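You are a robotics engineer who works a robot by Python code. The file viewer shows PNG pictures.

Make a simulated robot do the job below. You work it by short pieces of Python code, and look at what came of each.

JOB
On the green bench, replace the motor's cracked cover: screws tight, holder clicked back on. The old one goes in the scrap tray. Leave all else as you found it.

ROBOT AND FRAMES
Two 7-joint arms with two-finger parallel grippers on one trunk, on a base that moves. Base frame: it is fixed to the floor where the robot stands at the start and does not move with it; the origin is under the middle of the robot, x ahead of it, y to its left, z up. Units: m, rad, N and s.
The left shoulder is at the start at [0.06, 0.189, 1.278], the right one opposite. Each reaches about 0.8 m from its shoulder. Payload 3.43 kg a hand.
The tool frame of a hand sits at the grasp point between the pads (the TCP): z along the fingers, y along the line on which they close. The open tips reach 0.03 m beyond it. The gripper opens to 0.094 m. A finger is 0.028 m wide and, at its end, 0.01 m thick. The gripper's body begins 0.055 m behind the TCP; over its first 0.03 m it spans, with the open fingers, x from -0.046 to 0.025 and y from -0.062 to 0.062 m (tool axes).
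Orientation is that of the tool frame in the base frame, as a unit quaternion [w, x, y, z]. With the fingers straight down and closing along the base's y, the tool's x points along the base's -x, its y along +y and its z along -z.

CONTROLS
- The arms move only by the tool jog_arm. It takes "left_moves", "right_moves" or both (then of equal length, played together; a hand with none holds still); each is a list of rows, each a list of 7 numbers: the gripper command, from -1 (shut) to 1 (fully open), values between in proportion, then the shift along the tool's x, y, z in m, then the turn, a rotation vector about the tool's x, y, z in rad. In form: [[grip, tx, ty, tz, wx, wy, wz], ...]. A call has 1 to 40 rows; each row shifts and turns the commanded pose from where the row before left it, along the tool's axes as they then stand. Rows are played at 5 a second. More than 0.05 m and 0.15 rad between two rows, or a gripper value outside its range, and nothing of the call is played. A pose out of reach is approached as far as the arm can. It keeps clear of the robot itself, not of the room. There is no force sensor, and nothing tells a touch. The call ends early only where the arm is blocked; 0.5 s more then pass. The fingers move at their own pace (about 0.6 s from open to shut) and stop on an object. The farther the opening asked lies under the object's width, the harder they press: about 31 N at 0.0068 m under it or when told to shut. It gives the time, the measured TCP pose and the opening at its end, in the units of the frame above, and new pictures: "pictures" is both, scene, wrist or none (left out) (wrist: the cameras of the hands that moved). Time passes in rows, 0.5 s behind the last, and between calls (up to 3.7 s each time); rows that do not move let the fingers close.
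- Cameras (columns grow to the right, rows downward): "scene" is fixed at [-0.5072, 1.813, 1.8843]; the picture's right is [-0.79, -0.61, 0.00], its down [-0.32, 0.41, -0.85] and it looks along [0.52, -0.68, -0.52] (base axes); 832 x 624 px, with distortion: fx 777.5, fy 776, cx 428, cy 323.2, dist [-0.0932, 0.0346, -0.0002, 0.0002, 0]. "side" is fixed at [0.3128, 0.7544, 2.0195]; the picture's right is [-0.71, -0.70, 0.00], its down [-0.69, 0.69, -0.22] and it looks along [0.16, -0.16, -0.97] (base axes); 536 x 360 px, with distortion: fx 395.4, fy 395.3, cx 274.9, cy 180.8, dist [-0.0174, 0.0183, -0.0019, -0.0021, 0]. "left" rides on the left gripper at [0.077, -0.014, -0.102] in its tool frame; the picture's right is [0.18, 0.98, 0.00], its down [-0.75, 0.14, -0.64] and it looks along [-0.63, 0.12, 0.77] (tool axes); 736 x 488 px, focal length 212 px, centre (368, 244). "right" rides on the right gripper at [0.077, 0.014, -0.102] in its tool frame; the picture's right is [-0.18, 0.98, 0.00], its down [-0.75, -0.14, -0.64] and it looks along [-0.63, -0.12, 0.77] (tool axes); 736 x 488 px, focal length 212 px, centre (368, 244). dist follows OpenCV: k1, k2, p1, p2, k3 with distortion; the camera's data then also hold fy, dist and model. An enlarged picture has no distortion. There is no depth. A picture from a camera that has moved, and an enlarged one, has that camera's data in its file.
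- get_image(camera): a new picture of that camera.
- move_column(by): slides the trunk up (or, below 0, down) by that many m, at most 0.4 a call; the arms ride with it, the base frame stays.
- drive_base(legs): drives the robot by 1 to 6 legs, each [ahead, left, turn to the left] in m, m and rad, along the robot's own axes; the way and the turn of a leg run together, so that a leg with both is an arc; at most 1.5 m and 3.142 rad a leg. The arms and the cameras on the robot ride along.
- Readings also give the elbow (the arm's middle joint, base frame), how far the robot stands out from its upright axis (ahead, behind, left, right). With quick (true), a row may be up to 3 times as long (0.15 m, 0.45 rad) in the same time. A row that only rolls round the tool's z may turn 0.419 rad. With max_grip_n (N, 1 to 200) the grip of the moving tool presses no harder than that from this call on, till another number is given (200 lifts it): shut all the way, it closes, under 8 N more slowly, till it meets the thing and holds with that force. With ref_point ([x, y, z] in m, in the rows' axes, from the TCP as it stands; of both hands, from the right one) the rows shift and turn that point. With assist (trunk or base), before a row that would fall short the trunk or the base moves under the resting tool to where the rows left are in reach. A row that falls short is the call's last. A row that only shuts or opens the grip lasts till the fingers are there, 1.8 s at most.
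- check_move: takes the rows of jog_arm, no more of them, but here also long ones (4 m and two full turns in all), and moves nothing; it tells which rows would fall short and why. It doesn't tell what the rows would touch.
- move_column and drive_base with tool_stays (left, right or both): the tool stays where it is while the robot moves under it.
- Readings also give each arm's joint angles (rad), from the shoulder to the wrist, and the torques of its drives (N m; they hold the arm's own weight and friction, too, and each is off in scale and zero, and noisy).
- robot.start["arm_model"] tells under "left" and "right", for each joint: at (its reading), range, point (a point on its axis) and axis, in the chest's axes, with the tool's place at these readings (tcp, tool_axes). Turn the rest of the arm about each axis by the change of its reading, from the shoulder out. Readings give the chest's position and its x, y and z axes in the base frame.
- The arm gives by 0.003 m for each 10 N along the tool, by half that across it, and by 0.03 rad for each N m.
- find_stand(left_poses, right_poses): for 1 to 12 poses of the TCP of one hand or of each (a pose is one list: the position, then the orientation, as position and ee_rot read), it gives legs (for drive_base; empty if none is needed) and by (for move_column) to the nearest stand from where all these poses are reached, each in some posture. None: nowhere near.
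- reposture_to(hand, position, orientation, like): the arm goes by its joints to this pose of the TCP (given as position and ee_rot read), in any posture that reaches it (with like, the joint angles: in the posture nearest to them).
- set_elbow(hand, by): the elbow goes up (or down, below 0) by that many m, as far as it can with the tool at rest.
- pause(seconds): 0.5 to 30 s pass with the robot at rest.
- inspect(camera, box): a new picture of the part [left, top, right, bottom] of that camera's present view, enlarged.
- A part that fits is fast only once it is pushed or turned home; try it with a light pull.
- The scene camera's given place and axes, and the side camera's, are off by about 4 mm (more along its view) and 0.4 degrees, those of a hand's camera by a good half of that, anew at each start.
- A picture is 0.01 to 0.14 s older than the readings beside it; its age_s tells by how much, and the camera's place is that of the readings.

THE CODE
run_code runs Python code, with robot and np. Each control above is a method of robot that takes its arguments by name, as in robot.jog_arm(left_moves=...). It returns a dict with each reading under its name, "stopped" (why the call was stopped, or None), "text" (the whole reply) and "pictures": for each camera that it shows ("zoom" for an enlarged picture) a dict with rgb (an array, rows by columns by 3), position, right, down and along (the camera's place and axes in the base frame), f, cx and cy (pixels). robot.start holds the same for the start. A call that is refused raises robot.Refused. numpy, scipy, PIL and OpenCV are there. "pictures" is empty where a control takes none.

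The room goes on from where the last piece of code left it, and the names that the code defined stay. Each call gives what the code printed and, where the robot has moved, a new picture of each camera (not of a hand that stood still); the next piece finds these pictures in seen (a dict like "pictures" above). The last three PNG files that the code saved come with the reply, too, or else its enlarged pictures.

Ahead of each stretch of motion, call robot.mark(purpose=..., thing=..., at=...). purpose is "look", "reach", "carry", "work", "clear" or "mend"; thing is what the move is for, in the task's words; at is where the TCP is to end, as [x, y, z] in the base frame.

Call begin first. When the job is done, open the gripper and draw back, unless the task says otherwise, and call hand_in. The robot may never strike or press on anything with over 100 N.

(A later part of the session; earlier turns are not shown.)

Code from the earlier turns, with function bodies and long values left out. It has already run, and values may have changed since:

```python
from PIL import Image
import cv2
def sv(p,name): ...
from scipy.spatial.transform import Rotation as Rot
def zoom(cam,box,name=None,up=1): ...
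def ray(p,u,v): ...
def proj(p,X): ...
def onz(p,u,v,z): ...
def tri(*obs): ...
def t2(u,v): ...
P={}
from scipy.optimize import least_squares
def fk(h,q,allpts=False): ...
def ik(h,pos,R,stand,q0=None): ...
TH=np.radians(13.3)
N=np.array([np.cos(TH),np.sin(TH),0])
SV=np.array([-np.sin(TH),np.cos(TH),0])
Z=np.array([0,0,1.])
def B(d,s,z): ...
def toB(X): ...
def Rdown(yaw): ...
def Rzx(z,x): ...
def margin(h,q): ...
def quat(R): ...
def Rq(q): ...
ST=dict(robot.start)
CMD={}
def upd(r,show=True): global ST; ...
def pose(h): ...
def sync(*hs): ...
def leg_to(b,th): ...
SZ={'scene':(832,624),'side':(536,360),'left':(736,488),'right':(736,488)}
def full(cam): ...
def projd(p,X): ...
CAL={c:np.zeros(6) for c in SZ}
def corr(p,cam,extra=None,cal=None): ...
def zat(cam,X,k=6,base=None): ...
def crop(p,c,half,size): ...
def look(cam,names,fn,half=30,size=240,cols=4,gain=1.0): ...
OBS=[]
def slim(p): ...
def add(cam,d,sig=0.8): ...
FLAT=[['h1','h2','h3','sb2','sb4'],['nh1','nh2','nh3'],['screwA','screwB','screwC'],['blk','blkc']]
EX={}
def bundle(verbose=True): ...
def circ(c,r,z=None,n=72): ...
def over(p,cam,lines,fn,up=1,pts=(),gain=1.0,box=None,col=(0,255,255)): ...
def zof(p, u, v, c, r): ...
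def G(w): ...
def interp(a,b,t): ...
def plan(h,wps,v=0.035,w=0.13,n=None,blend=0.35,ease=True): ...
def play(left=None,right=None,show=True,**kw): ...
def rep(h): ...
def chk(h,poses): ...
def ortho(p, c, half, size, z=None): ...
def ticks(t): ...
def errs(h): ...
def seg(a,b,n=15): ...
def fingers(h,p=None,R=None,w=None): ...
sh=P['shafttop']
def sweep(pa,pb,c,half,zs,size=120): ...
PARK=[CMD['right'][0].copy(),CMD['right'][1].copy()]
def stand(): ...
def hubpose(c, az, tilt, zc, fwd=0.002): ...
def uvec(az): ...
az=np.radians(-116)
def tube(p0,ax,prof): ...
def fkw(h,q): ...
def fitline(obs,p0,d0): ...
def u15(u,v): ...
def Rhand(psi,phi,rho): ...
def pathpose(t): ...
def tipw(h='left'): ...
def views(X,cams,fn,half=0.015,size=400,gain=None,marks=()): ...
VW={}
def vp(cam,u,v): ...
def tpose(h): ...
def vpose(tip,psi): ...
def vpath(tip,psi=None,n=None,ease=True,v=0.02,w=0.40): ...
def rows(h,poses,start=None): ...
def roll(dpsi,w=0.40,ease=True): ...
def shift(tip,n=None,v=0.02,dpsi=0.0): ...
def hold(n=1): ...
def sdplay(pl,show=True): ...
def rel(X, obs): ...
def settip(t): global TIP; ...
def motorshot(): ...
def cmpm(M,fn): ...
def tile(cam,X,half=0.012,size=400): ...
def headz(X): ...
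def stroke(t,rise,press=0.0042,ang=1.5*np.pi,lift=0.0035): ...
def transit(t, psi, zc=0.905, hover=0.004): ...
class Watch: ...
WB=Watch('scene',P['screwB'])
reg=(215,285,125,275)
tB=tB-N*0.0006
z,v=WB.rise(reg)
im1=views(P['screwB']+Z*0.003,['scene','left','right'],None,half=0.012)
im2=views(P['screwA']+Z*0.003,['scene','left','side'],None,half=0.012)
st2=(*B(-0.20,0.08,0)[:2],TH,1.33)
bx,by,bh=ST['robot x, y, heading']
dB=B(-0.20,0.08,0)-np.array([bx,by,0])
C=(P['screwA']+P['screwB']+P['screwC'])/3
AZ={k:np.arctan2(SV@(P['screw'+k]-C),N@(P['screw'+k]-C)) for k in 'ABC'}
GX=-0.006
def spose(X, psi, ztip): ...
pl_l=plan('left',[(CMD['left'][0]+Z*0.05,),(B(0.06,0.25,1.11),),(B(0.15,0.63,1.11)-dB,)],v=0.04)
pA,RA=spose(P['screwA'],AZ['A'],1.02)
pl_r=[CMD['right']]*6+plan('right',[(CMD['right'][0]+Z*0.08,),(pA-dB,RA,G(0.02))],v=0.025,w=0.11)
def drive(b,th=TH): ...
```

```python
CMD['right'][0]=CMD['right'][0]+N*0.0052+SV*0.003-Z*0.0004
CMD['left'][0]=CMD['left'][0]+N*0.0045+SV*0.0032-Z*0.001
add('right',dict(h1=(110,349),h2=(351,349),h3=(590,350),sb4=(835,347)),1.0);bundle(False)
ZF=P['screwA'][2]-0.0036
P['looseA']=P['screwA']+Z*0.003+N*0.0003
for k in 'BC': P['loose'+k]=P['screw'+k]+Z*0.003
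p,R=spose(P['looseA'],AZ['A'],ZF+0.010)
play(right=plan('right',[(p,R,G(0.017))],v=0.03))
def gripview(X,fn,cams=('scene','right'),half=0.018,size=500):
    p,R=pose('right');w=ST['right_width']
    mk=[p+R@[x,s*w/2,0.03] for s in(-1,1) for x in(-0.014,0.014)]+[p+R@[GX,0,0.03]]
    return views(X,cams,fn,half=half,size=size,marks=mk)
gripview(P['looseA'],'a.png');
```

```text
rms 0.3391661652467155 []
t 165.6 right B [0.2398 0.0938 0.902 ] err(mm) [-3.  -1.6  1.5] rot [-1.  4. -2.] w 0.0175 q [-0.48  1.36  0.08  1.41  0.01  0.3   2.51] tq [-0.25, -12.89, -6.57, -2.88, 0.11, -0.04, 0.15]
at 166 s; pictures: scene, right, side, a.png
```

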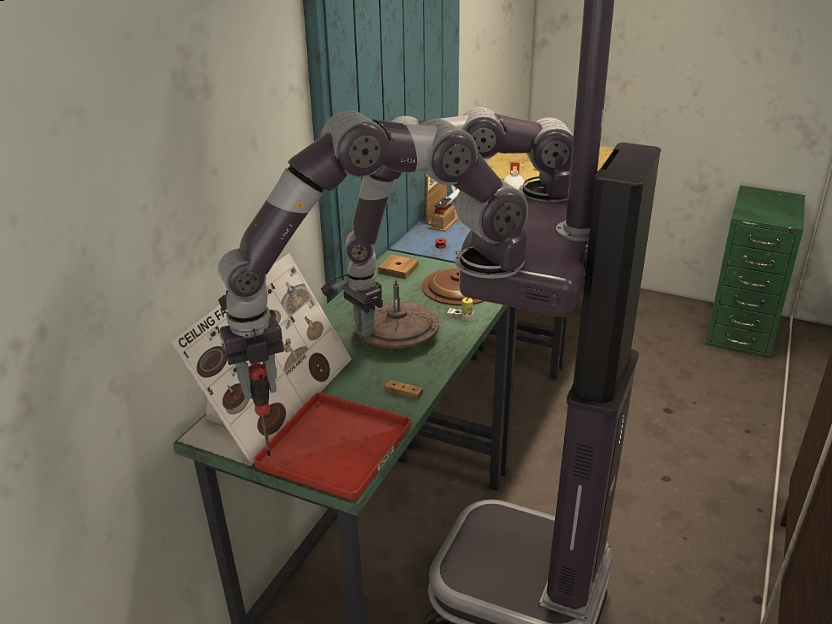

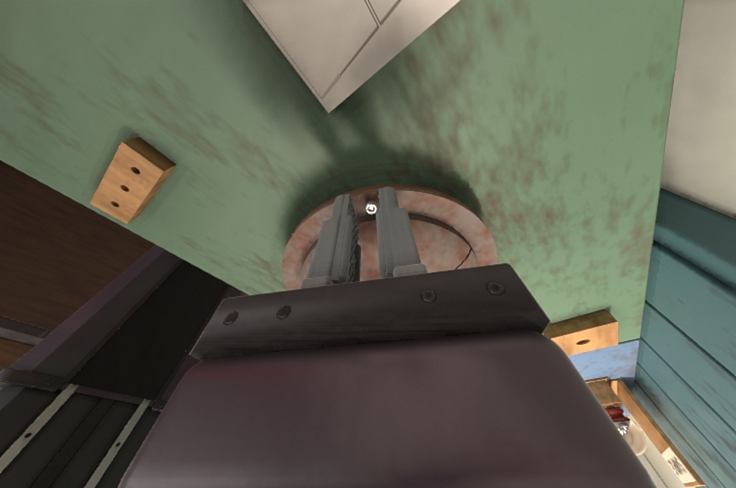

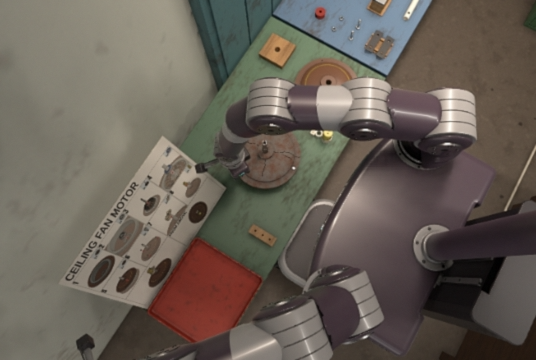

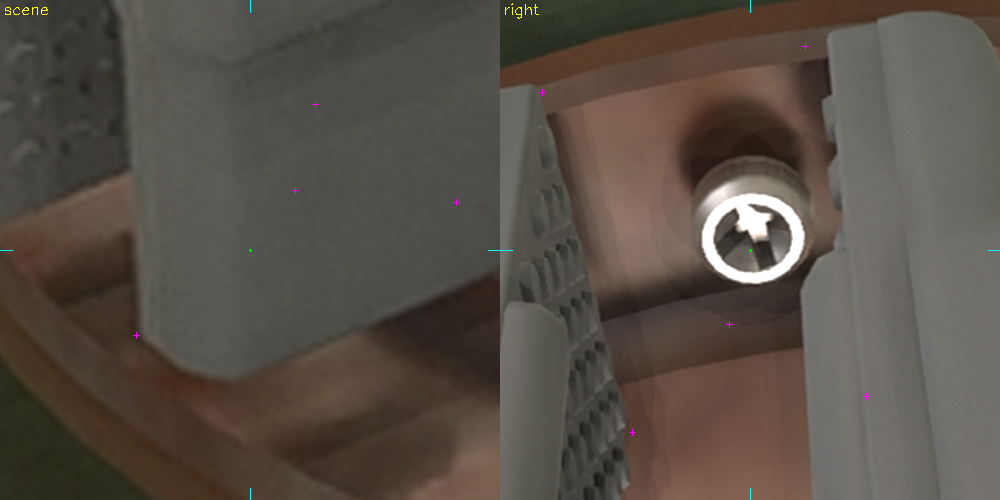

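```python
def vp0(cam,u,v):
    q,c,s,u0,v0=VW[cam];return (corr(q,cam),*(c+np.array([u-u0,v-v0])/s))
def intool(u,v,z,h='right'):
    p,R=pose(h);X=onz(*vp0(h,u,v),z);return R.T@(X-p)
def intoolz(u,v,zt,h='right'):
    p,R=pose(h);o,d=ray(*vp0(h,u,v));o=R.T@(o-p);d=R.T@d;return o+d*(zt-o[2])/d[2]
print(intool(753,238,P['looseA'][2])*1000)
for uv in [(532,85),(828,35),(626,490)]: print(intoolz(*uv,0.03)*1000)
look('right',['h1','h2','h3','sb4'],'a.png',half=60)
q=zat('scene',P['looseA'],k=12);over(q,'scene',fingers('right'),'b.png',gain=1.5)
```

```text
[-2.3014  2.4915 34.9027]
[14.6042 -9.3015 30.    ]
[14.4674 10.3324 30.    ]
[-19.1517 -10.333   30.    ]
at 166 s; pictures: a.png, b.png
```

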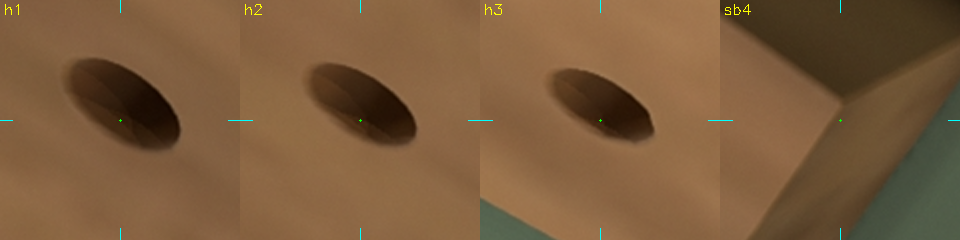

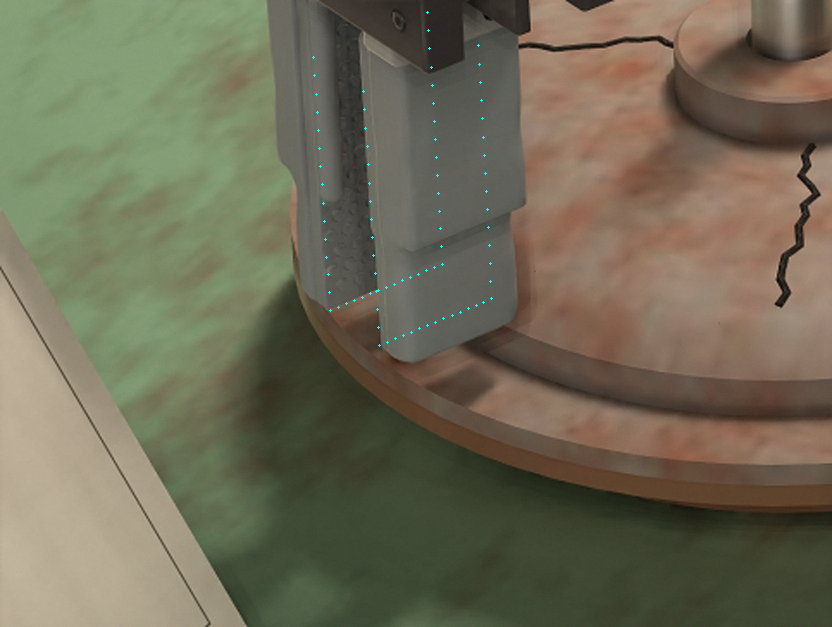

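```python
BIAS=np.array([0.0005,0.0005,0])
def rmove(dt,n=None,g=None,v=0.006,pre=True):
    # move the right hand by dt (tool axes): sideways first, then along
    p,R,g0=CMD['right'];g=g0 if g is None else g
    pl=[]
    dz=dt[2];n=n or max(1,int(np.ceil(abs(dz)/v)))
    for i in range(n):
        pl.append([p+R@np.array([dt[0],dt[1],dz*((i+1)/n if (i or n==1) else 0.6/n)]),R,g])
    return pl
e=intool(753,238,P['looseA'][2])-BIAS
play(right=rmove(np.array([e[0]-GX,e[1],e[2]-0.0253]),n=3))
gripview(P['looseA'],'a.png');q=zat('scene',P['looseA'],k=12);over(q,'scene',fingers('right'),'b.png',gain=1.5)
```

```text
t 166.5 right B [0.2439 0.0949 0.8925] err(mm) [-2.1 -2.4  1.6] rot [ 2.  4. -2.] w 0.0175 q [-0.48  1.39  0.07  1.37  0.01  0.31  2.51] tq [0.12, -13.27, -6.64, -2.7, 0.11, -0.01, 0.14]
at 167 s; pictures: scene, right, side, a.png, b.png
```

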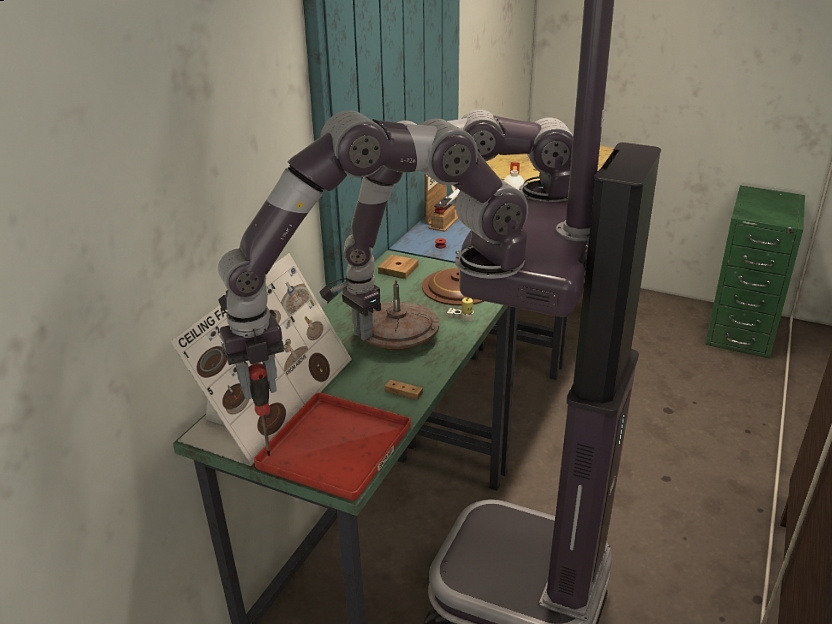

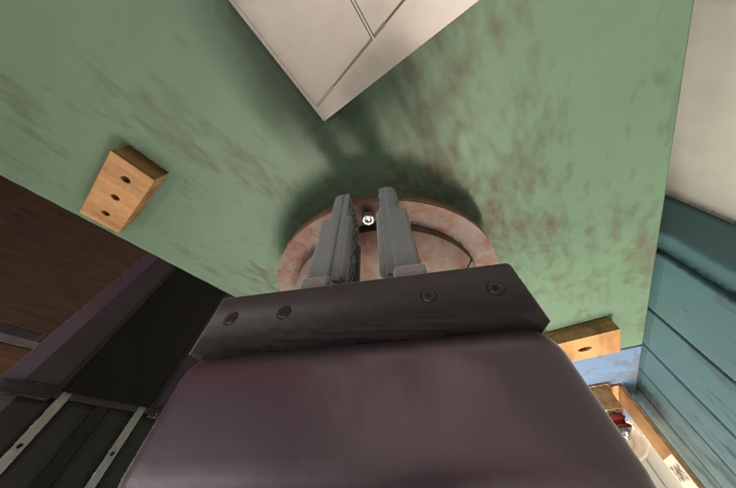

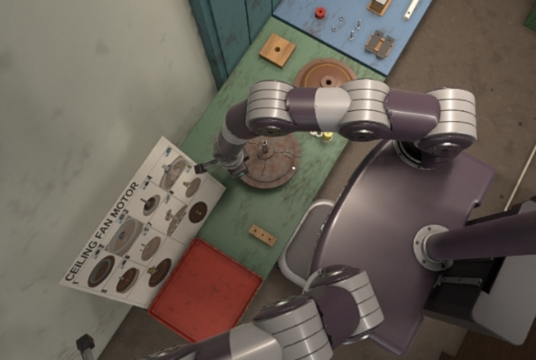

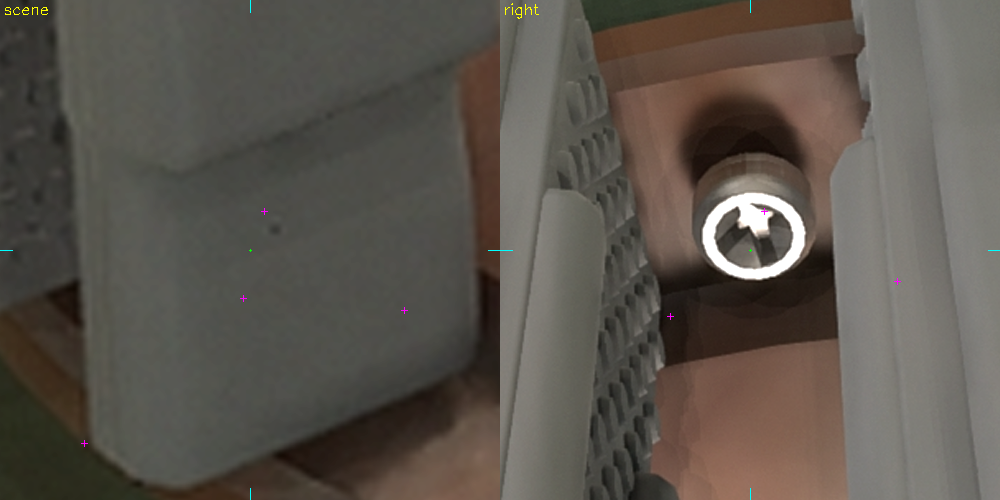

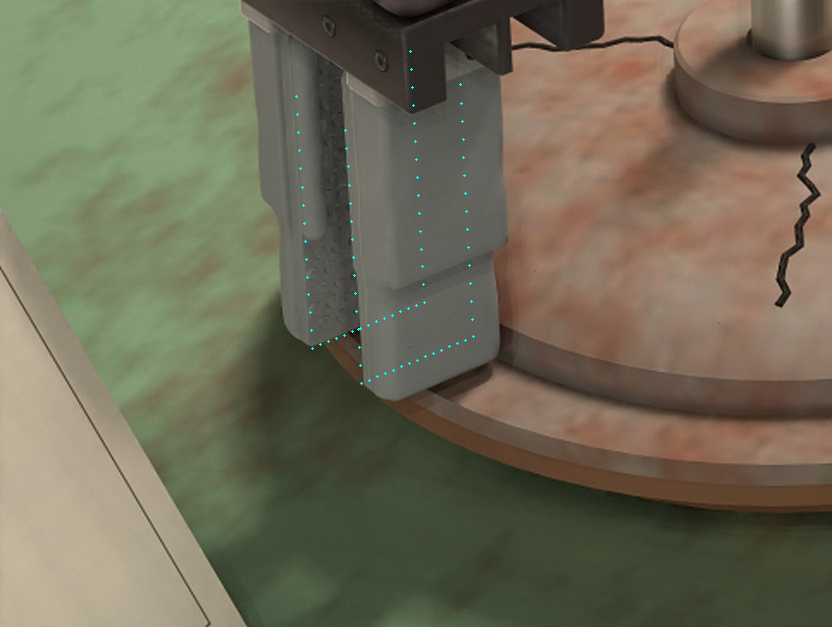

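```python
print((intool(753,236,P['looseA'][2])-BIAS)*1000)
p,R,g=CMD['right'];p=p-Z*0.0006
play(right=[[p,R,g],[p,R,-1.0]],max_grip_n=15)
GR={'A':[p.copy(),R.copy()]}
im1=gripview(P['looseA'],None)
robot.mark(purpose='carry',thing='screw A to the screw block',at=list(spose(P['h1'],np.pi/2,P['h1'][2]+0.001)[0]))
play(right=plan('right',[(p+Z*0.004,)],n=1)+plan('right',[(p+Z*0.010,)],n=1)+plan('right',[(p+Z*0.02,)],n=1))
im2=gripview(P['looseA']+Z*0.018,None)
Image.fromarray(np.vstack([im1,im2])).save('a.png')
```

```text
[-5.4927 -1.1243 25.4065]
t 167.4 right B [0.2443 0.0947 0.8914] err(mm) [-1.6 -2.7  1.1] rot [-3.  8.  0.] w 0.0083 q [-0.48  1.4   0.07  1.36  0.01  0.32  2.51] tq [0.82, -12.38, -6.66, -3.41, 0.06, -0.12, 0.07]
t 168.4 right B [0.2444 0.0949 0.912 ] err(mm) [-1.6 -2.4  1.7] rot [-4.  5.  0.] w 0.0082 q [-0.48  1.33  0.08  1.42  0.01  0.32  2.52] tq [-0.06, -12.36, -7.5, -3.36, 0.07, 0.06, 0.13]
at 168 s; pictures: scene, right, side, a.png
```

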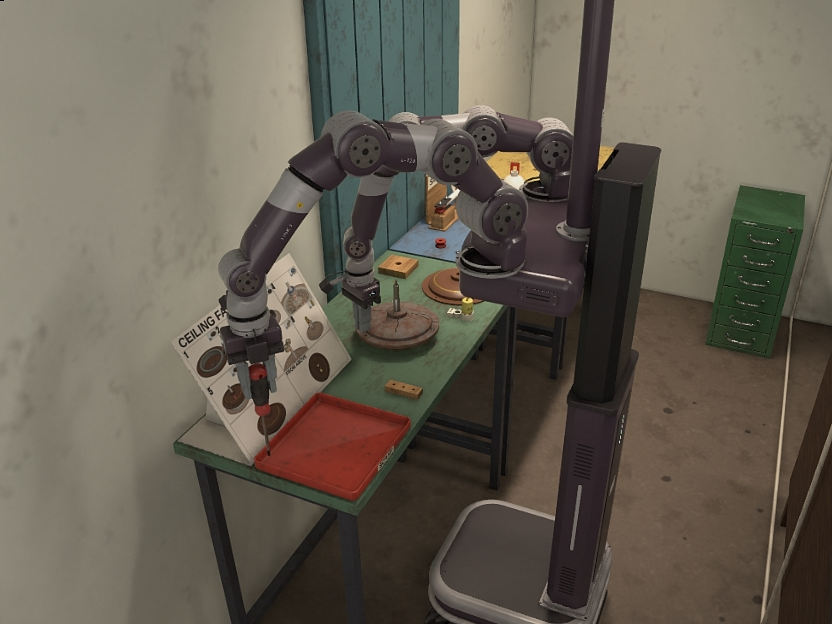

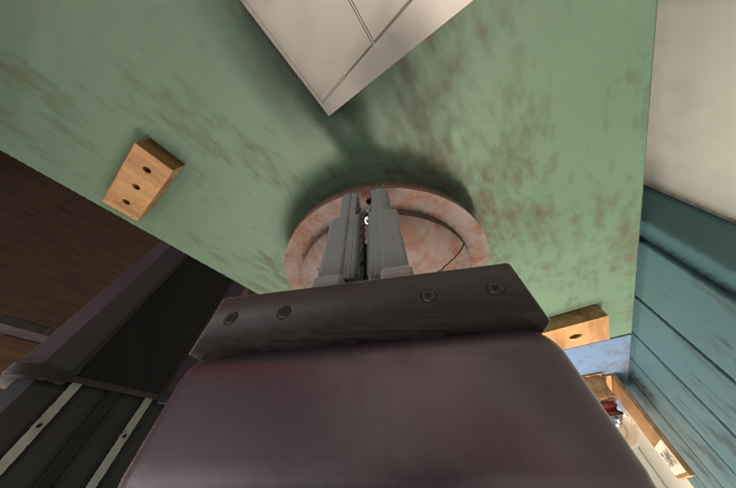

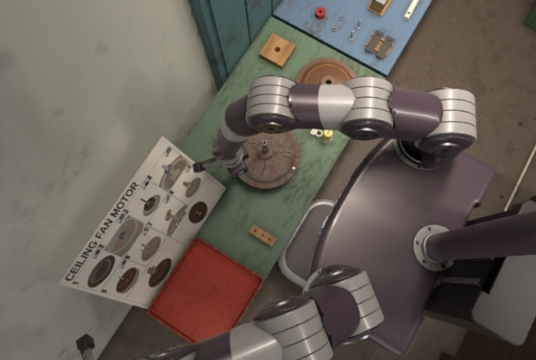

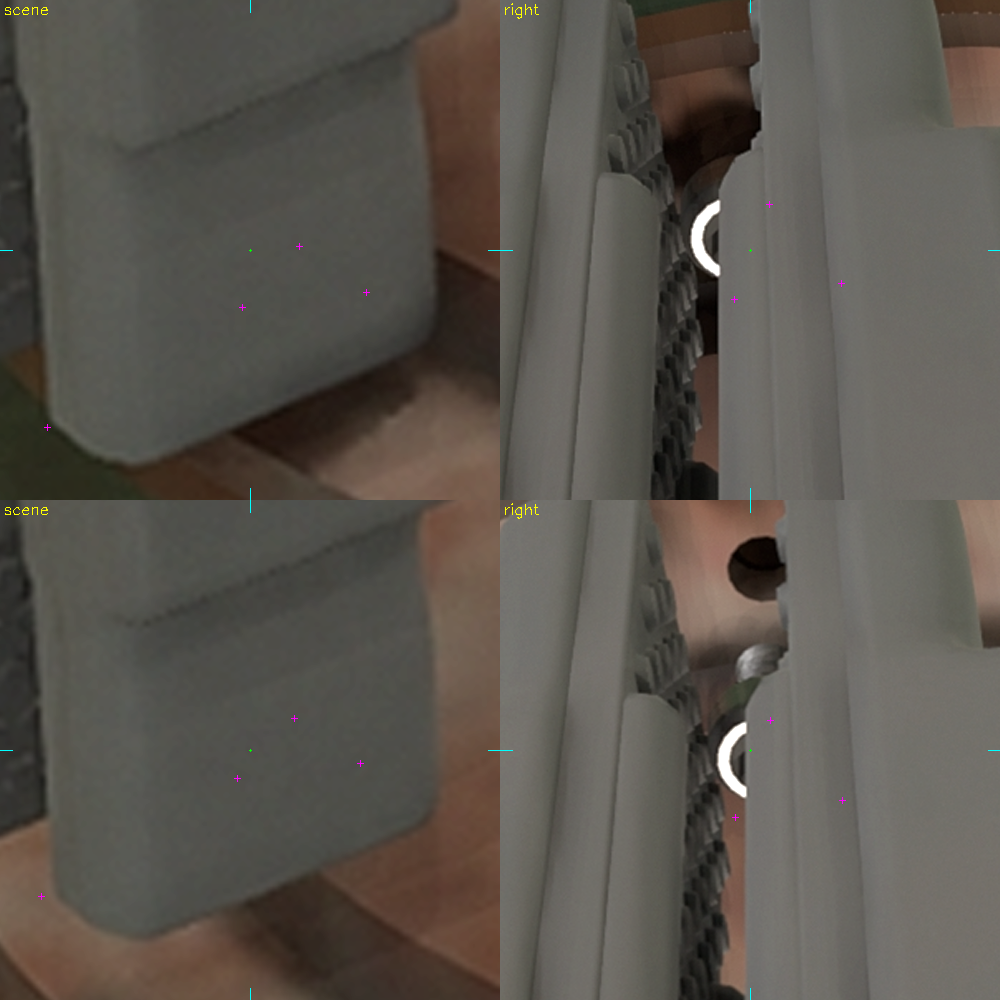

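```python
ps=np.radians(116)
p,R=spose(P['h1'],ps,P['h1'][2]+0.016)
p=p+N*0.002+SV*0.0022-Z*0.0015
pl=plan('right',[(CMD['right'][0]+Z*0.012,),(p+Z*0.05,R),(p,)],v=0.028,w=0.13);chk('right',pl)
play(right=pl)
gripview(P['h1']+Z*0.006,'a.png',half=0.016,size=560);cmpm(motorshot(),'b.png')
```

```text
every row is in reach
t 171.2 right B [0.0976 0.2229 0.8829] err(mm) [-3.2 -1.5  2.3] rot [2. 4. 2.] w 0.0082 q [-0.94  1.35  0.15  1.43  0.02  0.21  2.03] tq [-0.1, -12.27, -6.68, -2.8, 0.12, -0.03, 0.11]
at 171 s; pictures: scene, right, side, a.png, b.png
```

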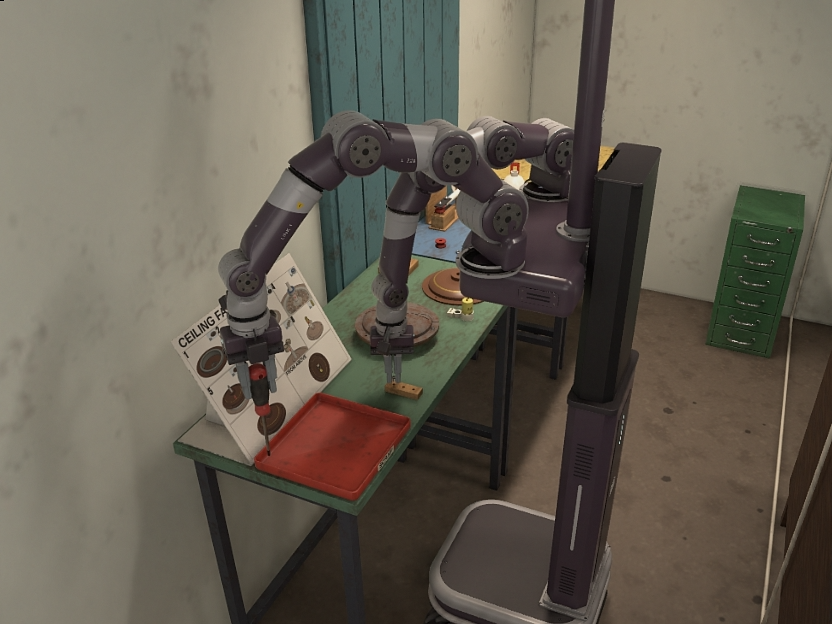

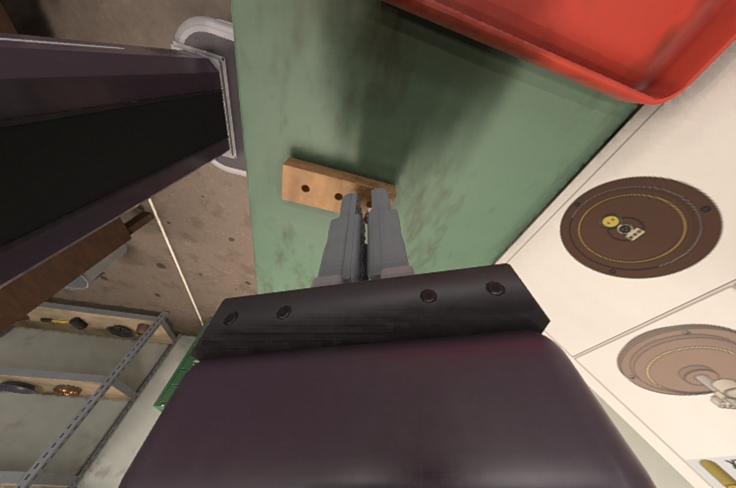

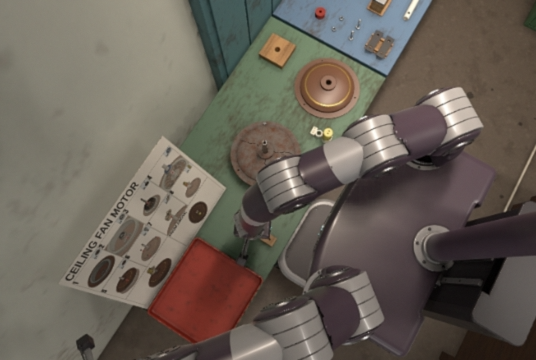

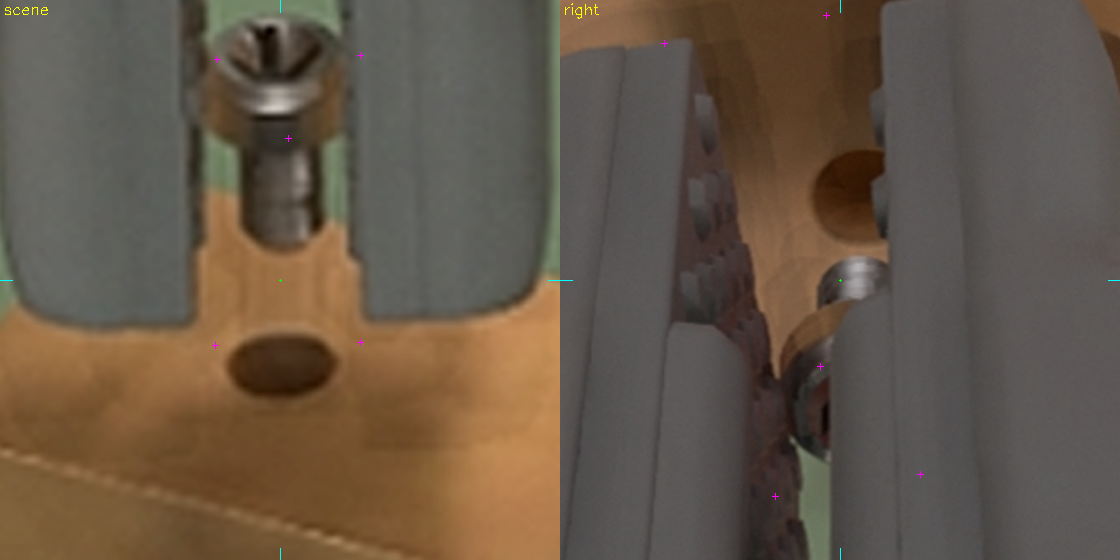

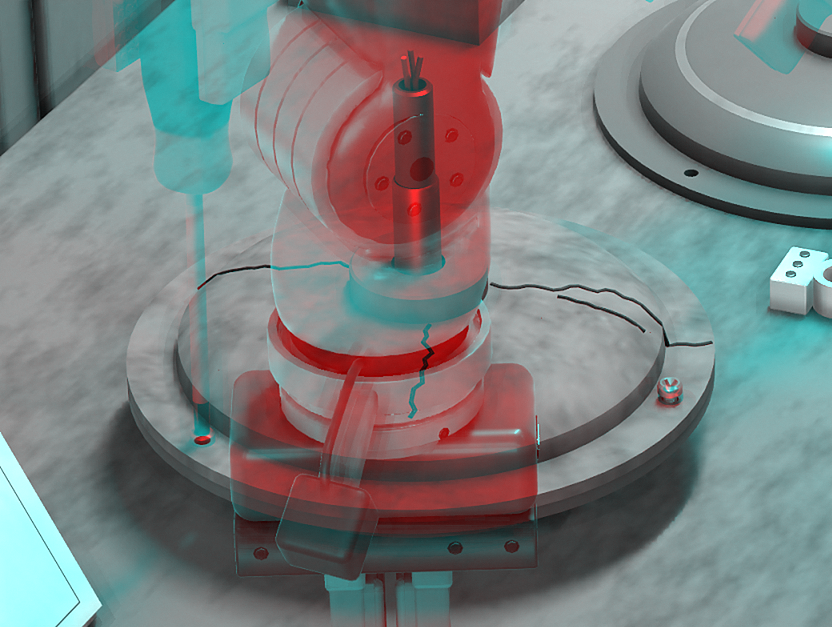

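```python
d=rel(P['h1'],{'scene':((283,231),(282,366),0),'right':((858,290),(861,196),0)})
dh=rel(P['h1'],{'scene':((276,48),(282,366),0),'right':((845,405),(861,196),0)})
p,R=pose('right');hole=intool(861,196,P['h1'][2]);print('hole in tool',hole*1000,'end in tool',(hole+R.T@d)*1000,'head',(hole+R.T@dh)*1000)
END=hole+R.T@d
```

```text
tip - target (mm) [ 0.23 -1.24  8.63] res px [ 0.8 -0.2  0.8 -0.3]
tip - target (mm) [-0.14 -1.26 21.75] res px [ 7.4 -2.1  7.3 -3. ]
hole in tool [-5.5876  2.4235 46.78  ] end in tool [-6.7749  2.0681 38.1424] head [-6.5818  1.7055 25.0261]
at 171 s; pictures: none, as the robot has not moved
```

```python
def wmove(dw,n=2,g=None):
    p,R,g0=CMD['right'];g=g0 if g is None else g
    return [[p+np.array([dw[0],dw[1],dw[2]*(i+1)/n]),R,g] for i in range(n)]
play(right=wmove(-d+Z*0.002))
gripview(P['h1']+Z*0.006,'a.png',half=0.016,size=560);
```

```text
t 172.0 right B [0.0978 0.2229 0.8755] err(mm) [-2.8 -2.7  1.5] rot [2. 4. 2.] w 0.0082 q [-0.94  1.37  0.15  1.41  0.02  0.21  2.03] tq [-0.06, -12.36, -6.37, -2.42, 0.15, -0.07, 0.03]
at 172 s; pictures: scene, right, side, a.png
```

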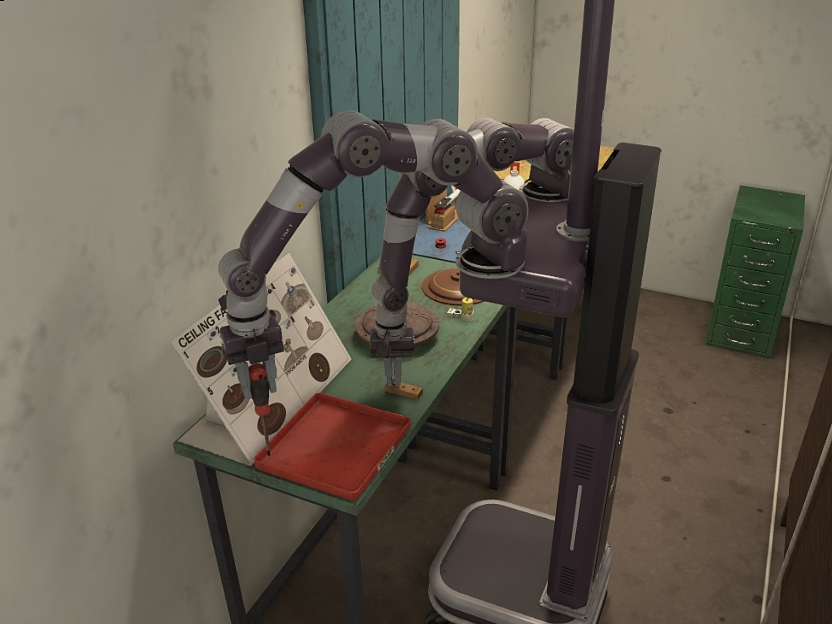

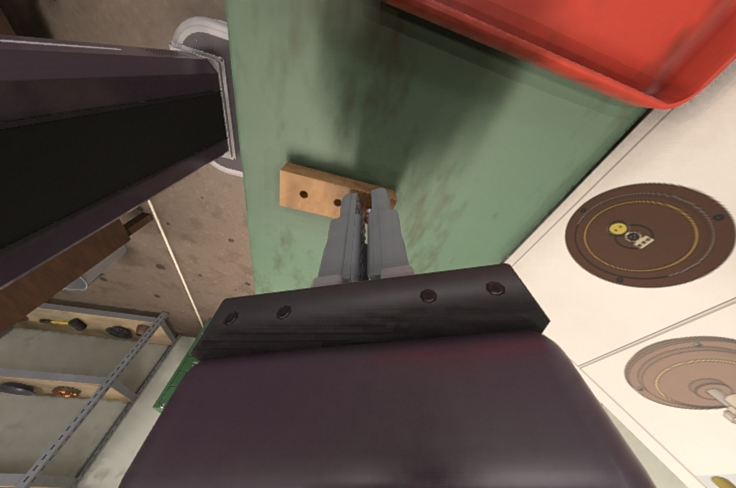

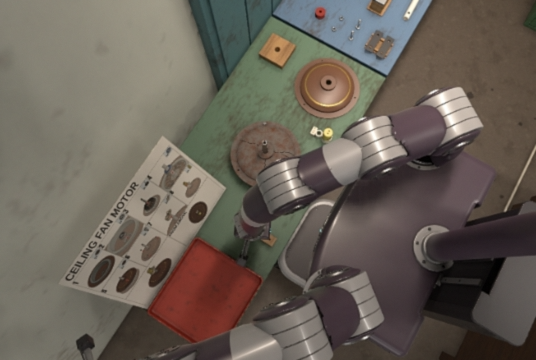

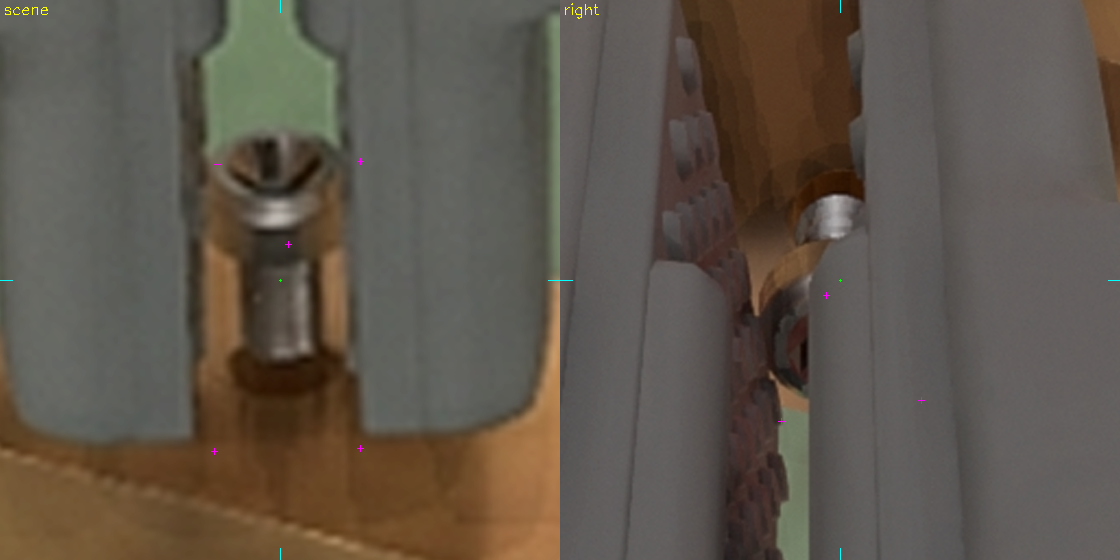

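```python
play(right=wmove(-Z*0.0082,n=3))
gripview(P['h1']+Z*0.003,'a.png',half=0.016,size=560);
```

```text
t 173.1 right B [0.0985 0.2244 0.8676] err(mm) [-2.1 -1.2  1.8] rot [2. 4. 2.] w 0.0082 q [-0.94  1.4   0.15  1.39  0.02  0.21  2.03] tq [-0.64, -12.13, -6.92, -3.04, 0.05, 0.11, 0.2]
at 173 s; pictures: scene, right, side, a.png
```

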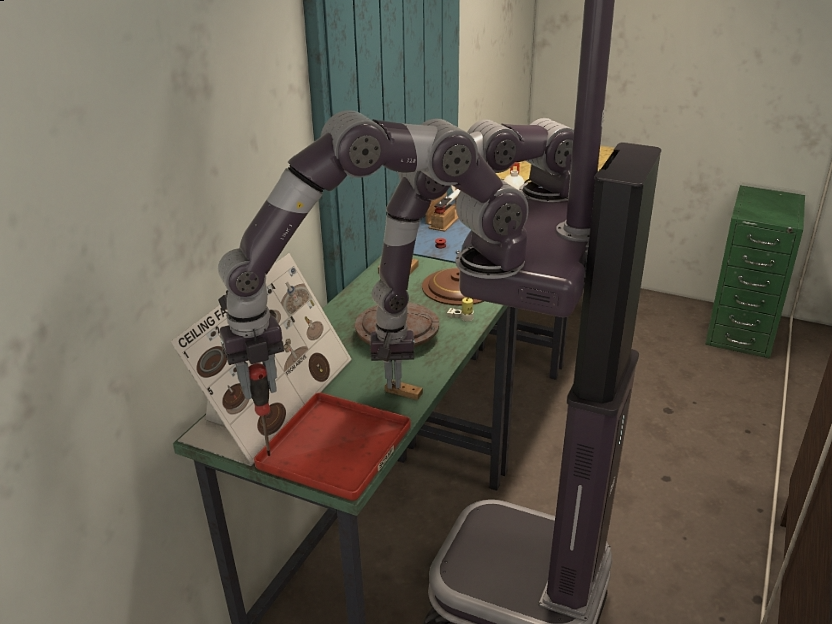

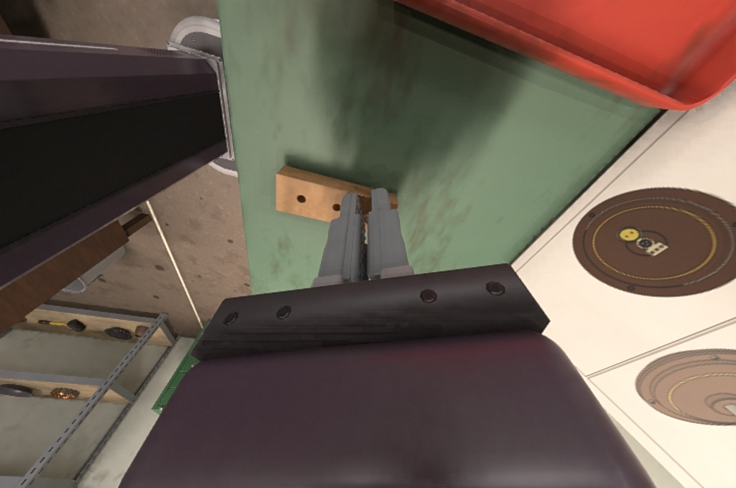

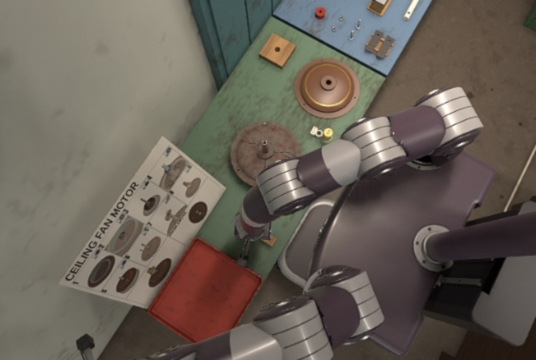

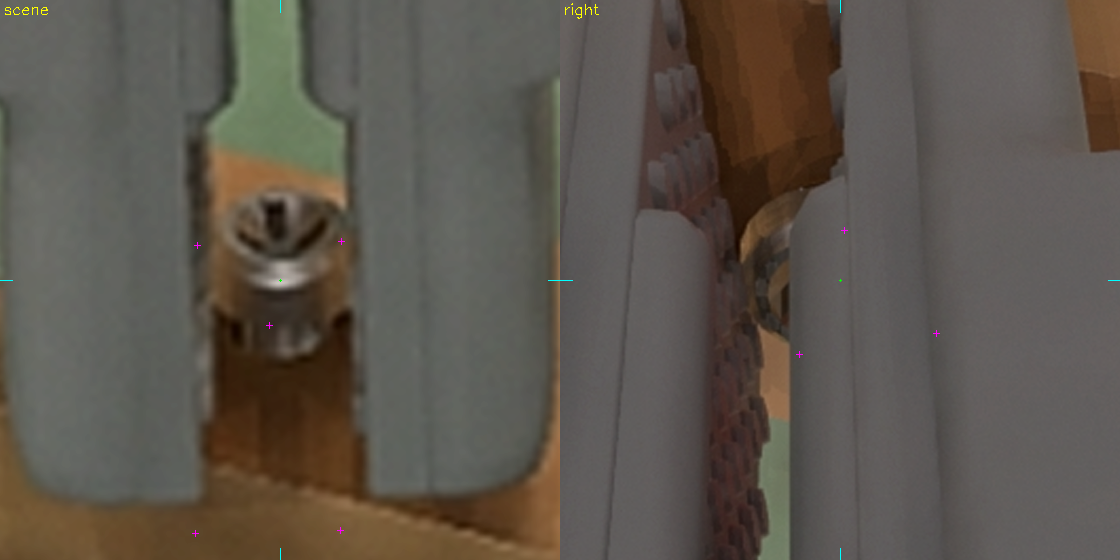

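```python
BLK={'h1':[CMD['right'][0].copy(),CMD['right'][1].copy()]}
robot.mark(purpose='clear',thing='screw A',at=list(CMD['right'][0]+Z*0.03))
r=play(right=[[CMD['right'][0],CMD['right'][1],G(0.016)]],pictures='wrist')
gripview(P['h1']+Z*0.003,'a.png',half=0.016,size=560)
p,R=pose('right')
def mount(f,p,R): return np.round(R.T@(f['position']-p)*1000,2),np.round(R.T@f['along'],4),np.round(R.T@f['right'],4)
print(mount(r['pictures']['right'],p,R))
for i in range(3):
    g=robot.get_image(camera='right');print(mount(g['pictures']['right'],p,R),[k for k in g if k not in('pictures','text')])
print(mount(VW['right'][0],p,R))
print(mount(robot.start['pictures']['right'],np.array(robot.start['right_position']),Rq(robot.start['right_ee_rot'])))
```

```text
t 173.4 right B [0.099  0.2245 0.8677] err(mm) [-1.6 -1.1  1.9] rot [-0.  4.  2.] w 0.016 q [-0.94  1.4   0.15  1.38  0.03  0.21  2.03] tq [0.21, -12.44, -6.33, -2.48, 0.1, 0.06, 0.11]
(array([  76.93,   14.13, -101.04]), array([-0.6307, -0.1169,  0.7671]), array([-0.1825,  0.9832, -0.0004]))
(array([  76.93,   14.13, -101.04]), array([-0.6307, -0.1169,  0.7671]), array([-0.1825,  0.9832, -0.0004])) ['stopped', 'taken']
(array([  76.93,   14.13, -101.04]), array([-0.6307, -0.1169,  0.7671]), array([-0.1825,  0.9832, -0.0004])) ['stopped', 'taken']
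(array([  76.93,   14.13, -101.04]), array([-0.6307, -0.1169,  0.7671]), array([-0.1825,  0.9832, -0.0004])) ['stopped', 'taken']
(array([  76.93,   14.13, -101.04]), array([-0.6307, -0.1169,  0.7671]), array([-0.1825,  0.9832, -0.0004]))
(array([  75.97,   15.25, -100.75]), array([-0.6311, -0.121 ,  0.7662]), array([-0.1867,  0.9824,  0.0012]))
at 173 s; pictures: scene, right, side, a.png
```

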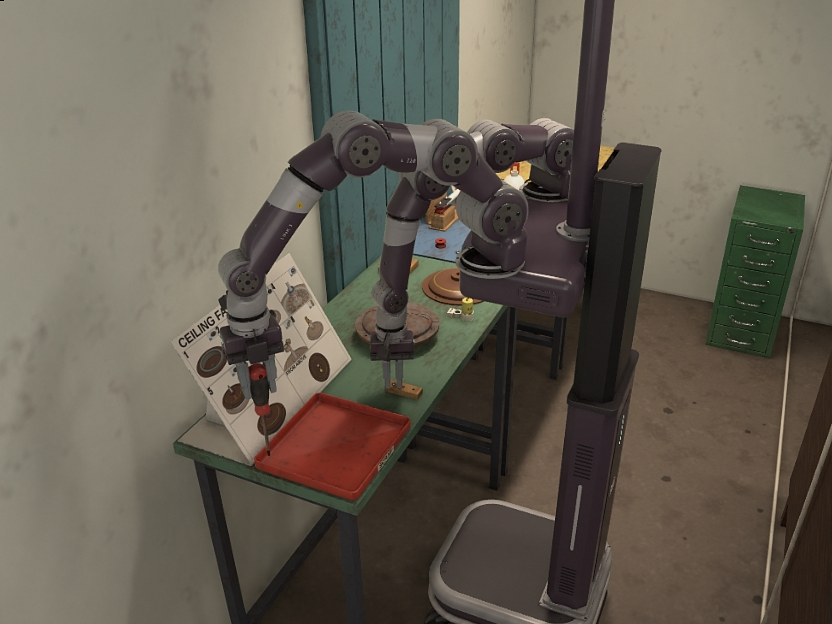

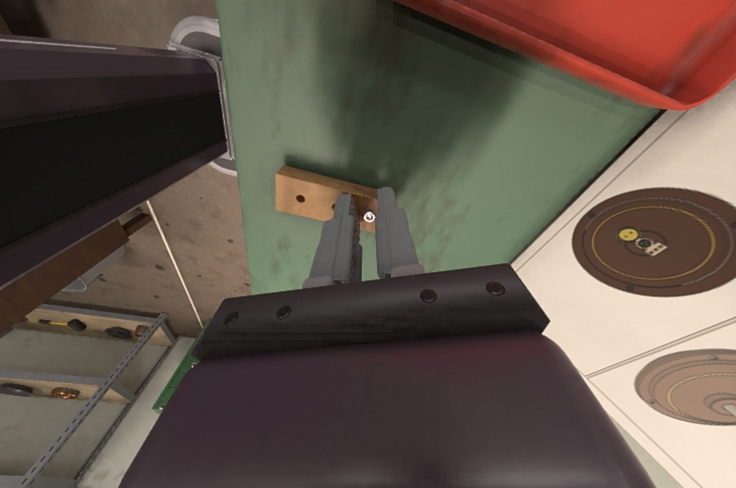

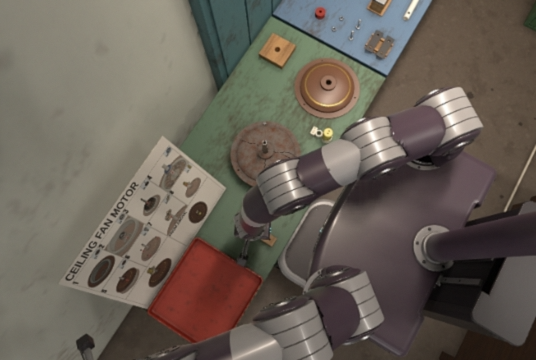

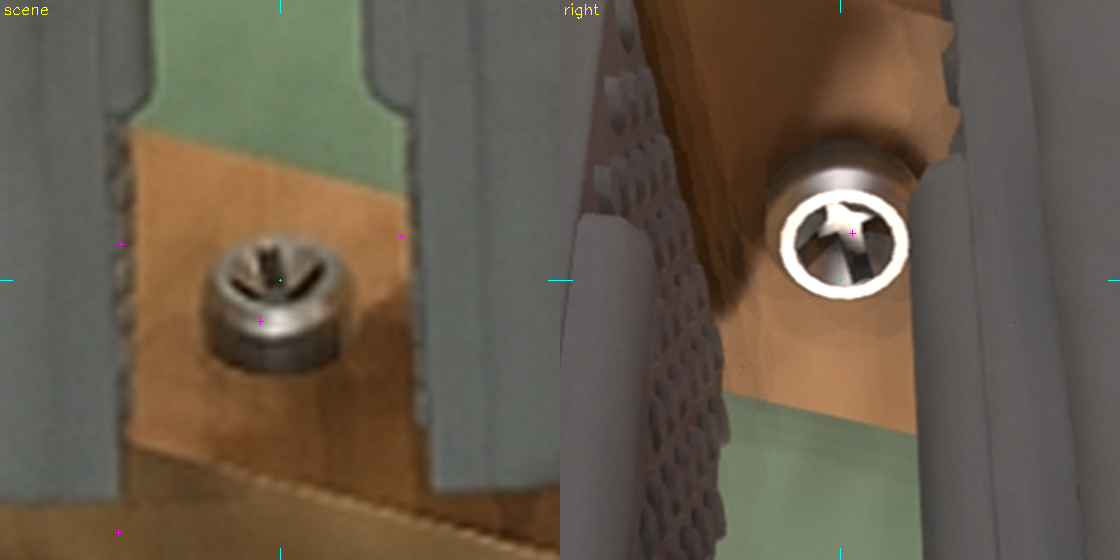

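```python
import inspect as _i
ZPRIOR={'h1':0.8355}
_src_flat=FLAT
def bundle(verbose=True):
    names=sorted({o[3] for o in OBS});poses=sorted({(o[0],o[1]) for o in OBS if o[0] in('left','right')})
    cams=list(SZ);ni={n:i for i,n in enumerate(names)};pi={n:i for i,n in enumerate(poses)}
    pr={'scene':[.003,.003,.005,.005,.005,.005],'side':[.003,.003,.005,.005,.005,.005],'left':[.0016,.0016,.003,.003,.003,.003],'right':[.0016,.0016,.003,.003,.003,.003]}
    pp=np.array([.0006]*3+[.0015]*3);Ms=[]
    for o in OBS:
        p=o[2];M=np.c_[p['right'],p['down'],p['along']];U,_,Vt=np.linalg.svd(M);Ms.append(U@Vt)
    Ms=np.array(Ms);pos=np.array([o[2]['position'] for o in OBS]);fs=np.array([o[2]['f'] for o in OBS]);cc=np.array([[o[2]['cx'],o[2]['cy']] for o in OBS])
    uv=np.array([o[4] for o in OBS]);sg=np.array([o[5] for o in OBS]);ci=np.array([cams.index(o[0]) for o in OBS]);pj=np.array([pi.get((o[0],o[1]),len(poses)) for o in OBS]);nj=np.array([ni[o[3]] for o in OBS])
    def unp(x): return x[:24].reshape(4,6),x[24:24+6*len(poses)].reshape(-1,6),x[24+6*len(poses):].reshape(-1,3)
    X0=np.array([P[n] for n in names])
    def f(x):
        c,e,X=unp(x);ce=c[ci]+np.vstack([e,np.zeros(6)])[pj]
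        Y=np.einsum('nji,nj->ni',Ms,X[nj]-pos)-ce[:,:3];Y=Rot.from_rotvec(-ce[:,3:]).apply(Y)
        r=((cc+fs[:,None]*Y[:,:2]/Y[:,2:]-uv)/sg[:,None]).ravel()
        fl=[(X[ni[a],2]-X[ni[g[0]],2])/0.0003 for g in FLAT for a in g[1:] if a in ni and g[0] in ni]
        zp=[(X[ni[a],2]-z)/0.0002 for a,z in ZPRIOR.items() if a in ni]
        return np.r_[r,(c/np.array([pr[k] for k in cams])).ravel(),(e/pp).ravel(),fl,zp,((X-X0)/0.03).ravel()]
    x0=np.r_[np.array([CAL[k] for k in cams]).ravel(),np.zeros(6*len(poses)),X0.ravel()]
    s=least_squares(f,x0,x_scale=0.001,loss='soft_l1',f_scale=2.0)
    c,e,X=unp(s.x)
    for k,v in zip(cams,c): CAL[k]=v
    for k,v in zip(poses,e): EX[k]=v
    for n,v in zip(names,X): P[n]=v
    r=s.fun[:2*len(OBS)].reshape(-1,2)
    if verbose:
        for k in cams: print(k,CAL[k]*1000)
        for n,v in zip(names,X): print(n,toB(v))
    print('rms',np.sqrt((r**2).mean()),[(o[0],o[1],o[3],np.round(x,1)) for o,x in zip(OBS,r) if np.abs(x).max()>2.5])
Pold={k:v.copy() for k,v in P.items()}
bundle()
def tcam(q,h):
    s=1 if h=='right' else -1
    a=np.array([-0.6303,-0.1177*s,0.7675]);r_=np.array([-0.1833*s,0.983,0]);m=dict(q)
    m.update(position=np.array([0.0767,0.0143*s,-0.102]),along=a,right=r_,down=np.cross(a,r_));return corr(m,h)
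HV={}
def handview(fn=None,c=(-0.004,0,0.033),half=0.021,size=600,h='right',marks=(),gain=1.4):
    c=np.array(c,float);f=tcam(full(h),h);u,v=proj(f,c);w,hh=736/12,488/12
    q=zoom(h,[round(u-w),round(v-hh),round(u+w),round(v+hh)]);t=tcam(q,h);cc=proj(t,c);hp=half*q['f']/((c-t['position'])@t['along']);s=size/2/hp
    im=np.clip(crop(q,cc,hp,size)*gain,0,255).astype(np.uint8)
    for M in marks:
        u,v=(proj(t,np.array(M))-cc)*s+size/2-.5;cv2.drawMarker(im,(int(round(u)),int(round(v))),(0,255,0),cv2.MARKER_CROSS,9,1)
    HV.update(t=t,cc=cc,s=s,size=size)
    if fn: Image.fromarray(im).save(fn)
    return im
def hv(u,v,zt):
    o,d=ray(HV['t'],*(HV['cc']+(np.array([u,v])-HV['size']/2+.5)/HV['s']));return o+d*(zt-o[2])/d[2]
w=ST['right_width'];handview('a.png',marks=[(x,s*w/2,0.03) for s in(-1,1) for x in(-0.014,0.014)]);
```

```text
scene [-0.7209 -0.3197 -3.5157  0.26   -2.3951  4.3672]
side [-0.0278 -0.1496  1.5651 -0.8758 -2.891   3.1884]
left [-0.9284  0.0619 -3.0728  1.6606  2.0062 -0.0507]
right [-0.161  -0.163   1.8524 -1.7293  0.0301  2.3641]
blk [ 0.3555 -0.3274  0.8414]
blkc [ 0.3108 -0.2827  0.8413]
h1 [0.1017 0.2167 0.8356]
h2 [0.0767 0.2167 0.8356]
h3 [0.0518 0.2168 0.8356]
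hang [0.041  0.2762 0.8511]
nh1 [ 0.1837 -0.2113  0.8249]
nh2 [ 0.0543 -0.3185  0.825 ]
nh3 [ 0.2115 -0.3768  0.8249]
nhub [ 0.1499 -0.3022  0.862 ]
sb2 [0.0349 0.2307 0.8357]
sb4 [0.1182 0.2028 0.8355]
screwA [0.24   0.0899 0.8636]
screwB [ 0.0999 -0.002   0.8635]
screwC [ 0.2496 -0.0774  0.8635]
shafttop [0.1967 0.0033 0.9689]
term1 [0.214  0.0124 0.9454]
term2 [0.2145 0.0045 0.9455]
term3 [ 0.2149 -0.0035  0.9454]
rms 0.34040310195158546 []
at 173 s; pictures: a.png
```

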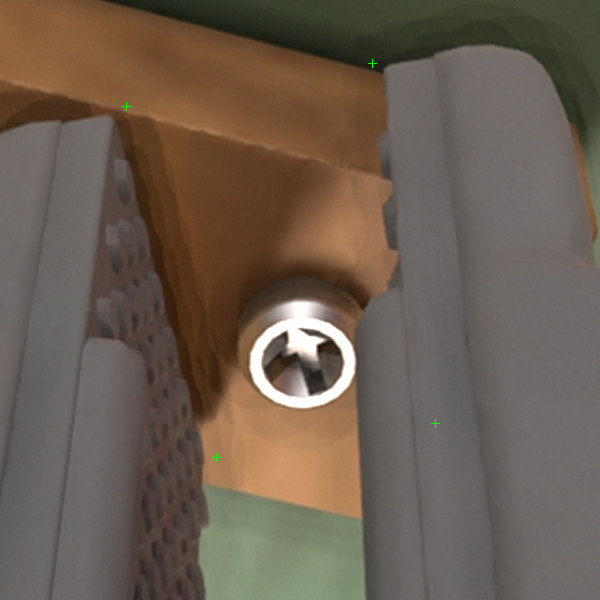

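```python
print(hv(302,362,0.0285)*1000)
RO=N*0.002+SV*0.0018-Z*0.0016
ZF=P['screwA'][2]-0.0036
for k in 'ABC': P['loose'+k]=P['screw'+k]+Z*0.003
C=(P['screwA']+P['screwB']+P['screwC'])/3;sh=P['shafttop']
def hop(p,R,up=0.03,top=None,g=None,via=None,v=0.03,w=0.14):
    a=CMD['right'][0];top=top or max(a[2]+up,p[2]+0.02)
    wps=[(np.r_[a[:2],top],None,None)]+([(np.r_[via[:2],top+0.0],interp(CMD['right'],[p,R,0],0.5)[1],None)] if via is not None else [])+[(np.r_[p[:2],max(p[2]+0.015,top-0.01)],R,g),(p,None,None)]
    return plan('right',wps,v=v,w=w,blend=0.3)
p,R=spose(P['looseB'],AZ['B'],ZF+0.011)
pl=hop(p+RO,R,up=0.055,g=G(0.017));chk('right',pl);print([np.round(toB(x[0]),3).tolist() for x in pl])
robot.mark(purpose='reach',thing='loose screw B',at=list(spose(P['looseB'],AZ['B'],ZF+0.002)[0]))
play(right=pl)
handview('a.png');q=zat('scene',P['looseB'],k=12);over(q,'scene',fingers('right'),'b.png',gain=1.5)
```

```text
[-6.2533 -0.2666 28.5   ]
every row is in reach
[[0.101, 0.226, 0.875], [0.101, 0.226, 0.894], [0.1, 0.213, 0.915], [0.1, 0.189, 0.919], [0.099, 0.164, 0.919], [0.099, 0.139, 0.918], [0.098, 0.114, 0.918], [0.098, 0.09, 0.917], [0.097, 0.065, 0.916], [0.097, 0.04, 0.915], [0.096, 0.015, 0.914], [0.096, -0.001, 0.908], [0.096, -0.001, 0.899]]
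t 177.0 right B [ 0.0927 -0.0027  0.9015] err(mm) [-3.2 -2.1  2.1] rot [1. 4. 4.] w 0.016 q [-0.41  0.98  0.59  1.82 -0.03 -0.26  0.38] tq [-0.26, -9.6, -4.27, -0.71, 0.11, 0.06, 0.21]
at 177 s; pictures: scene, right, side, a.png, b.png
```

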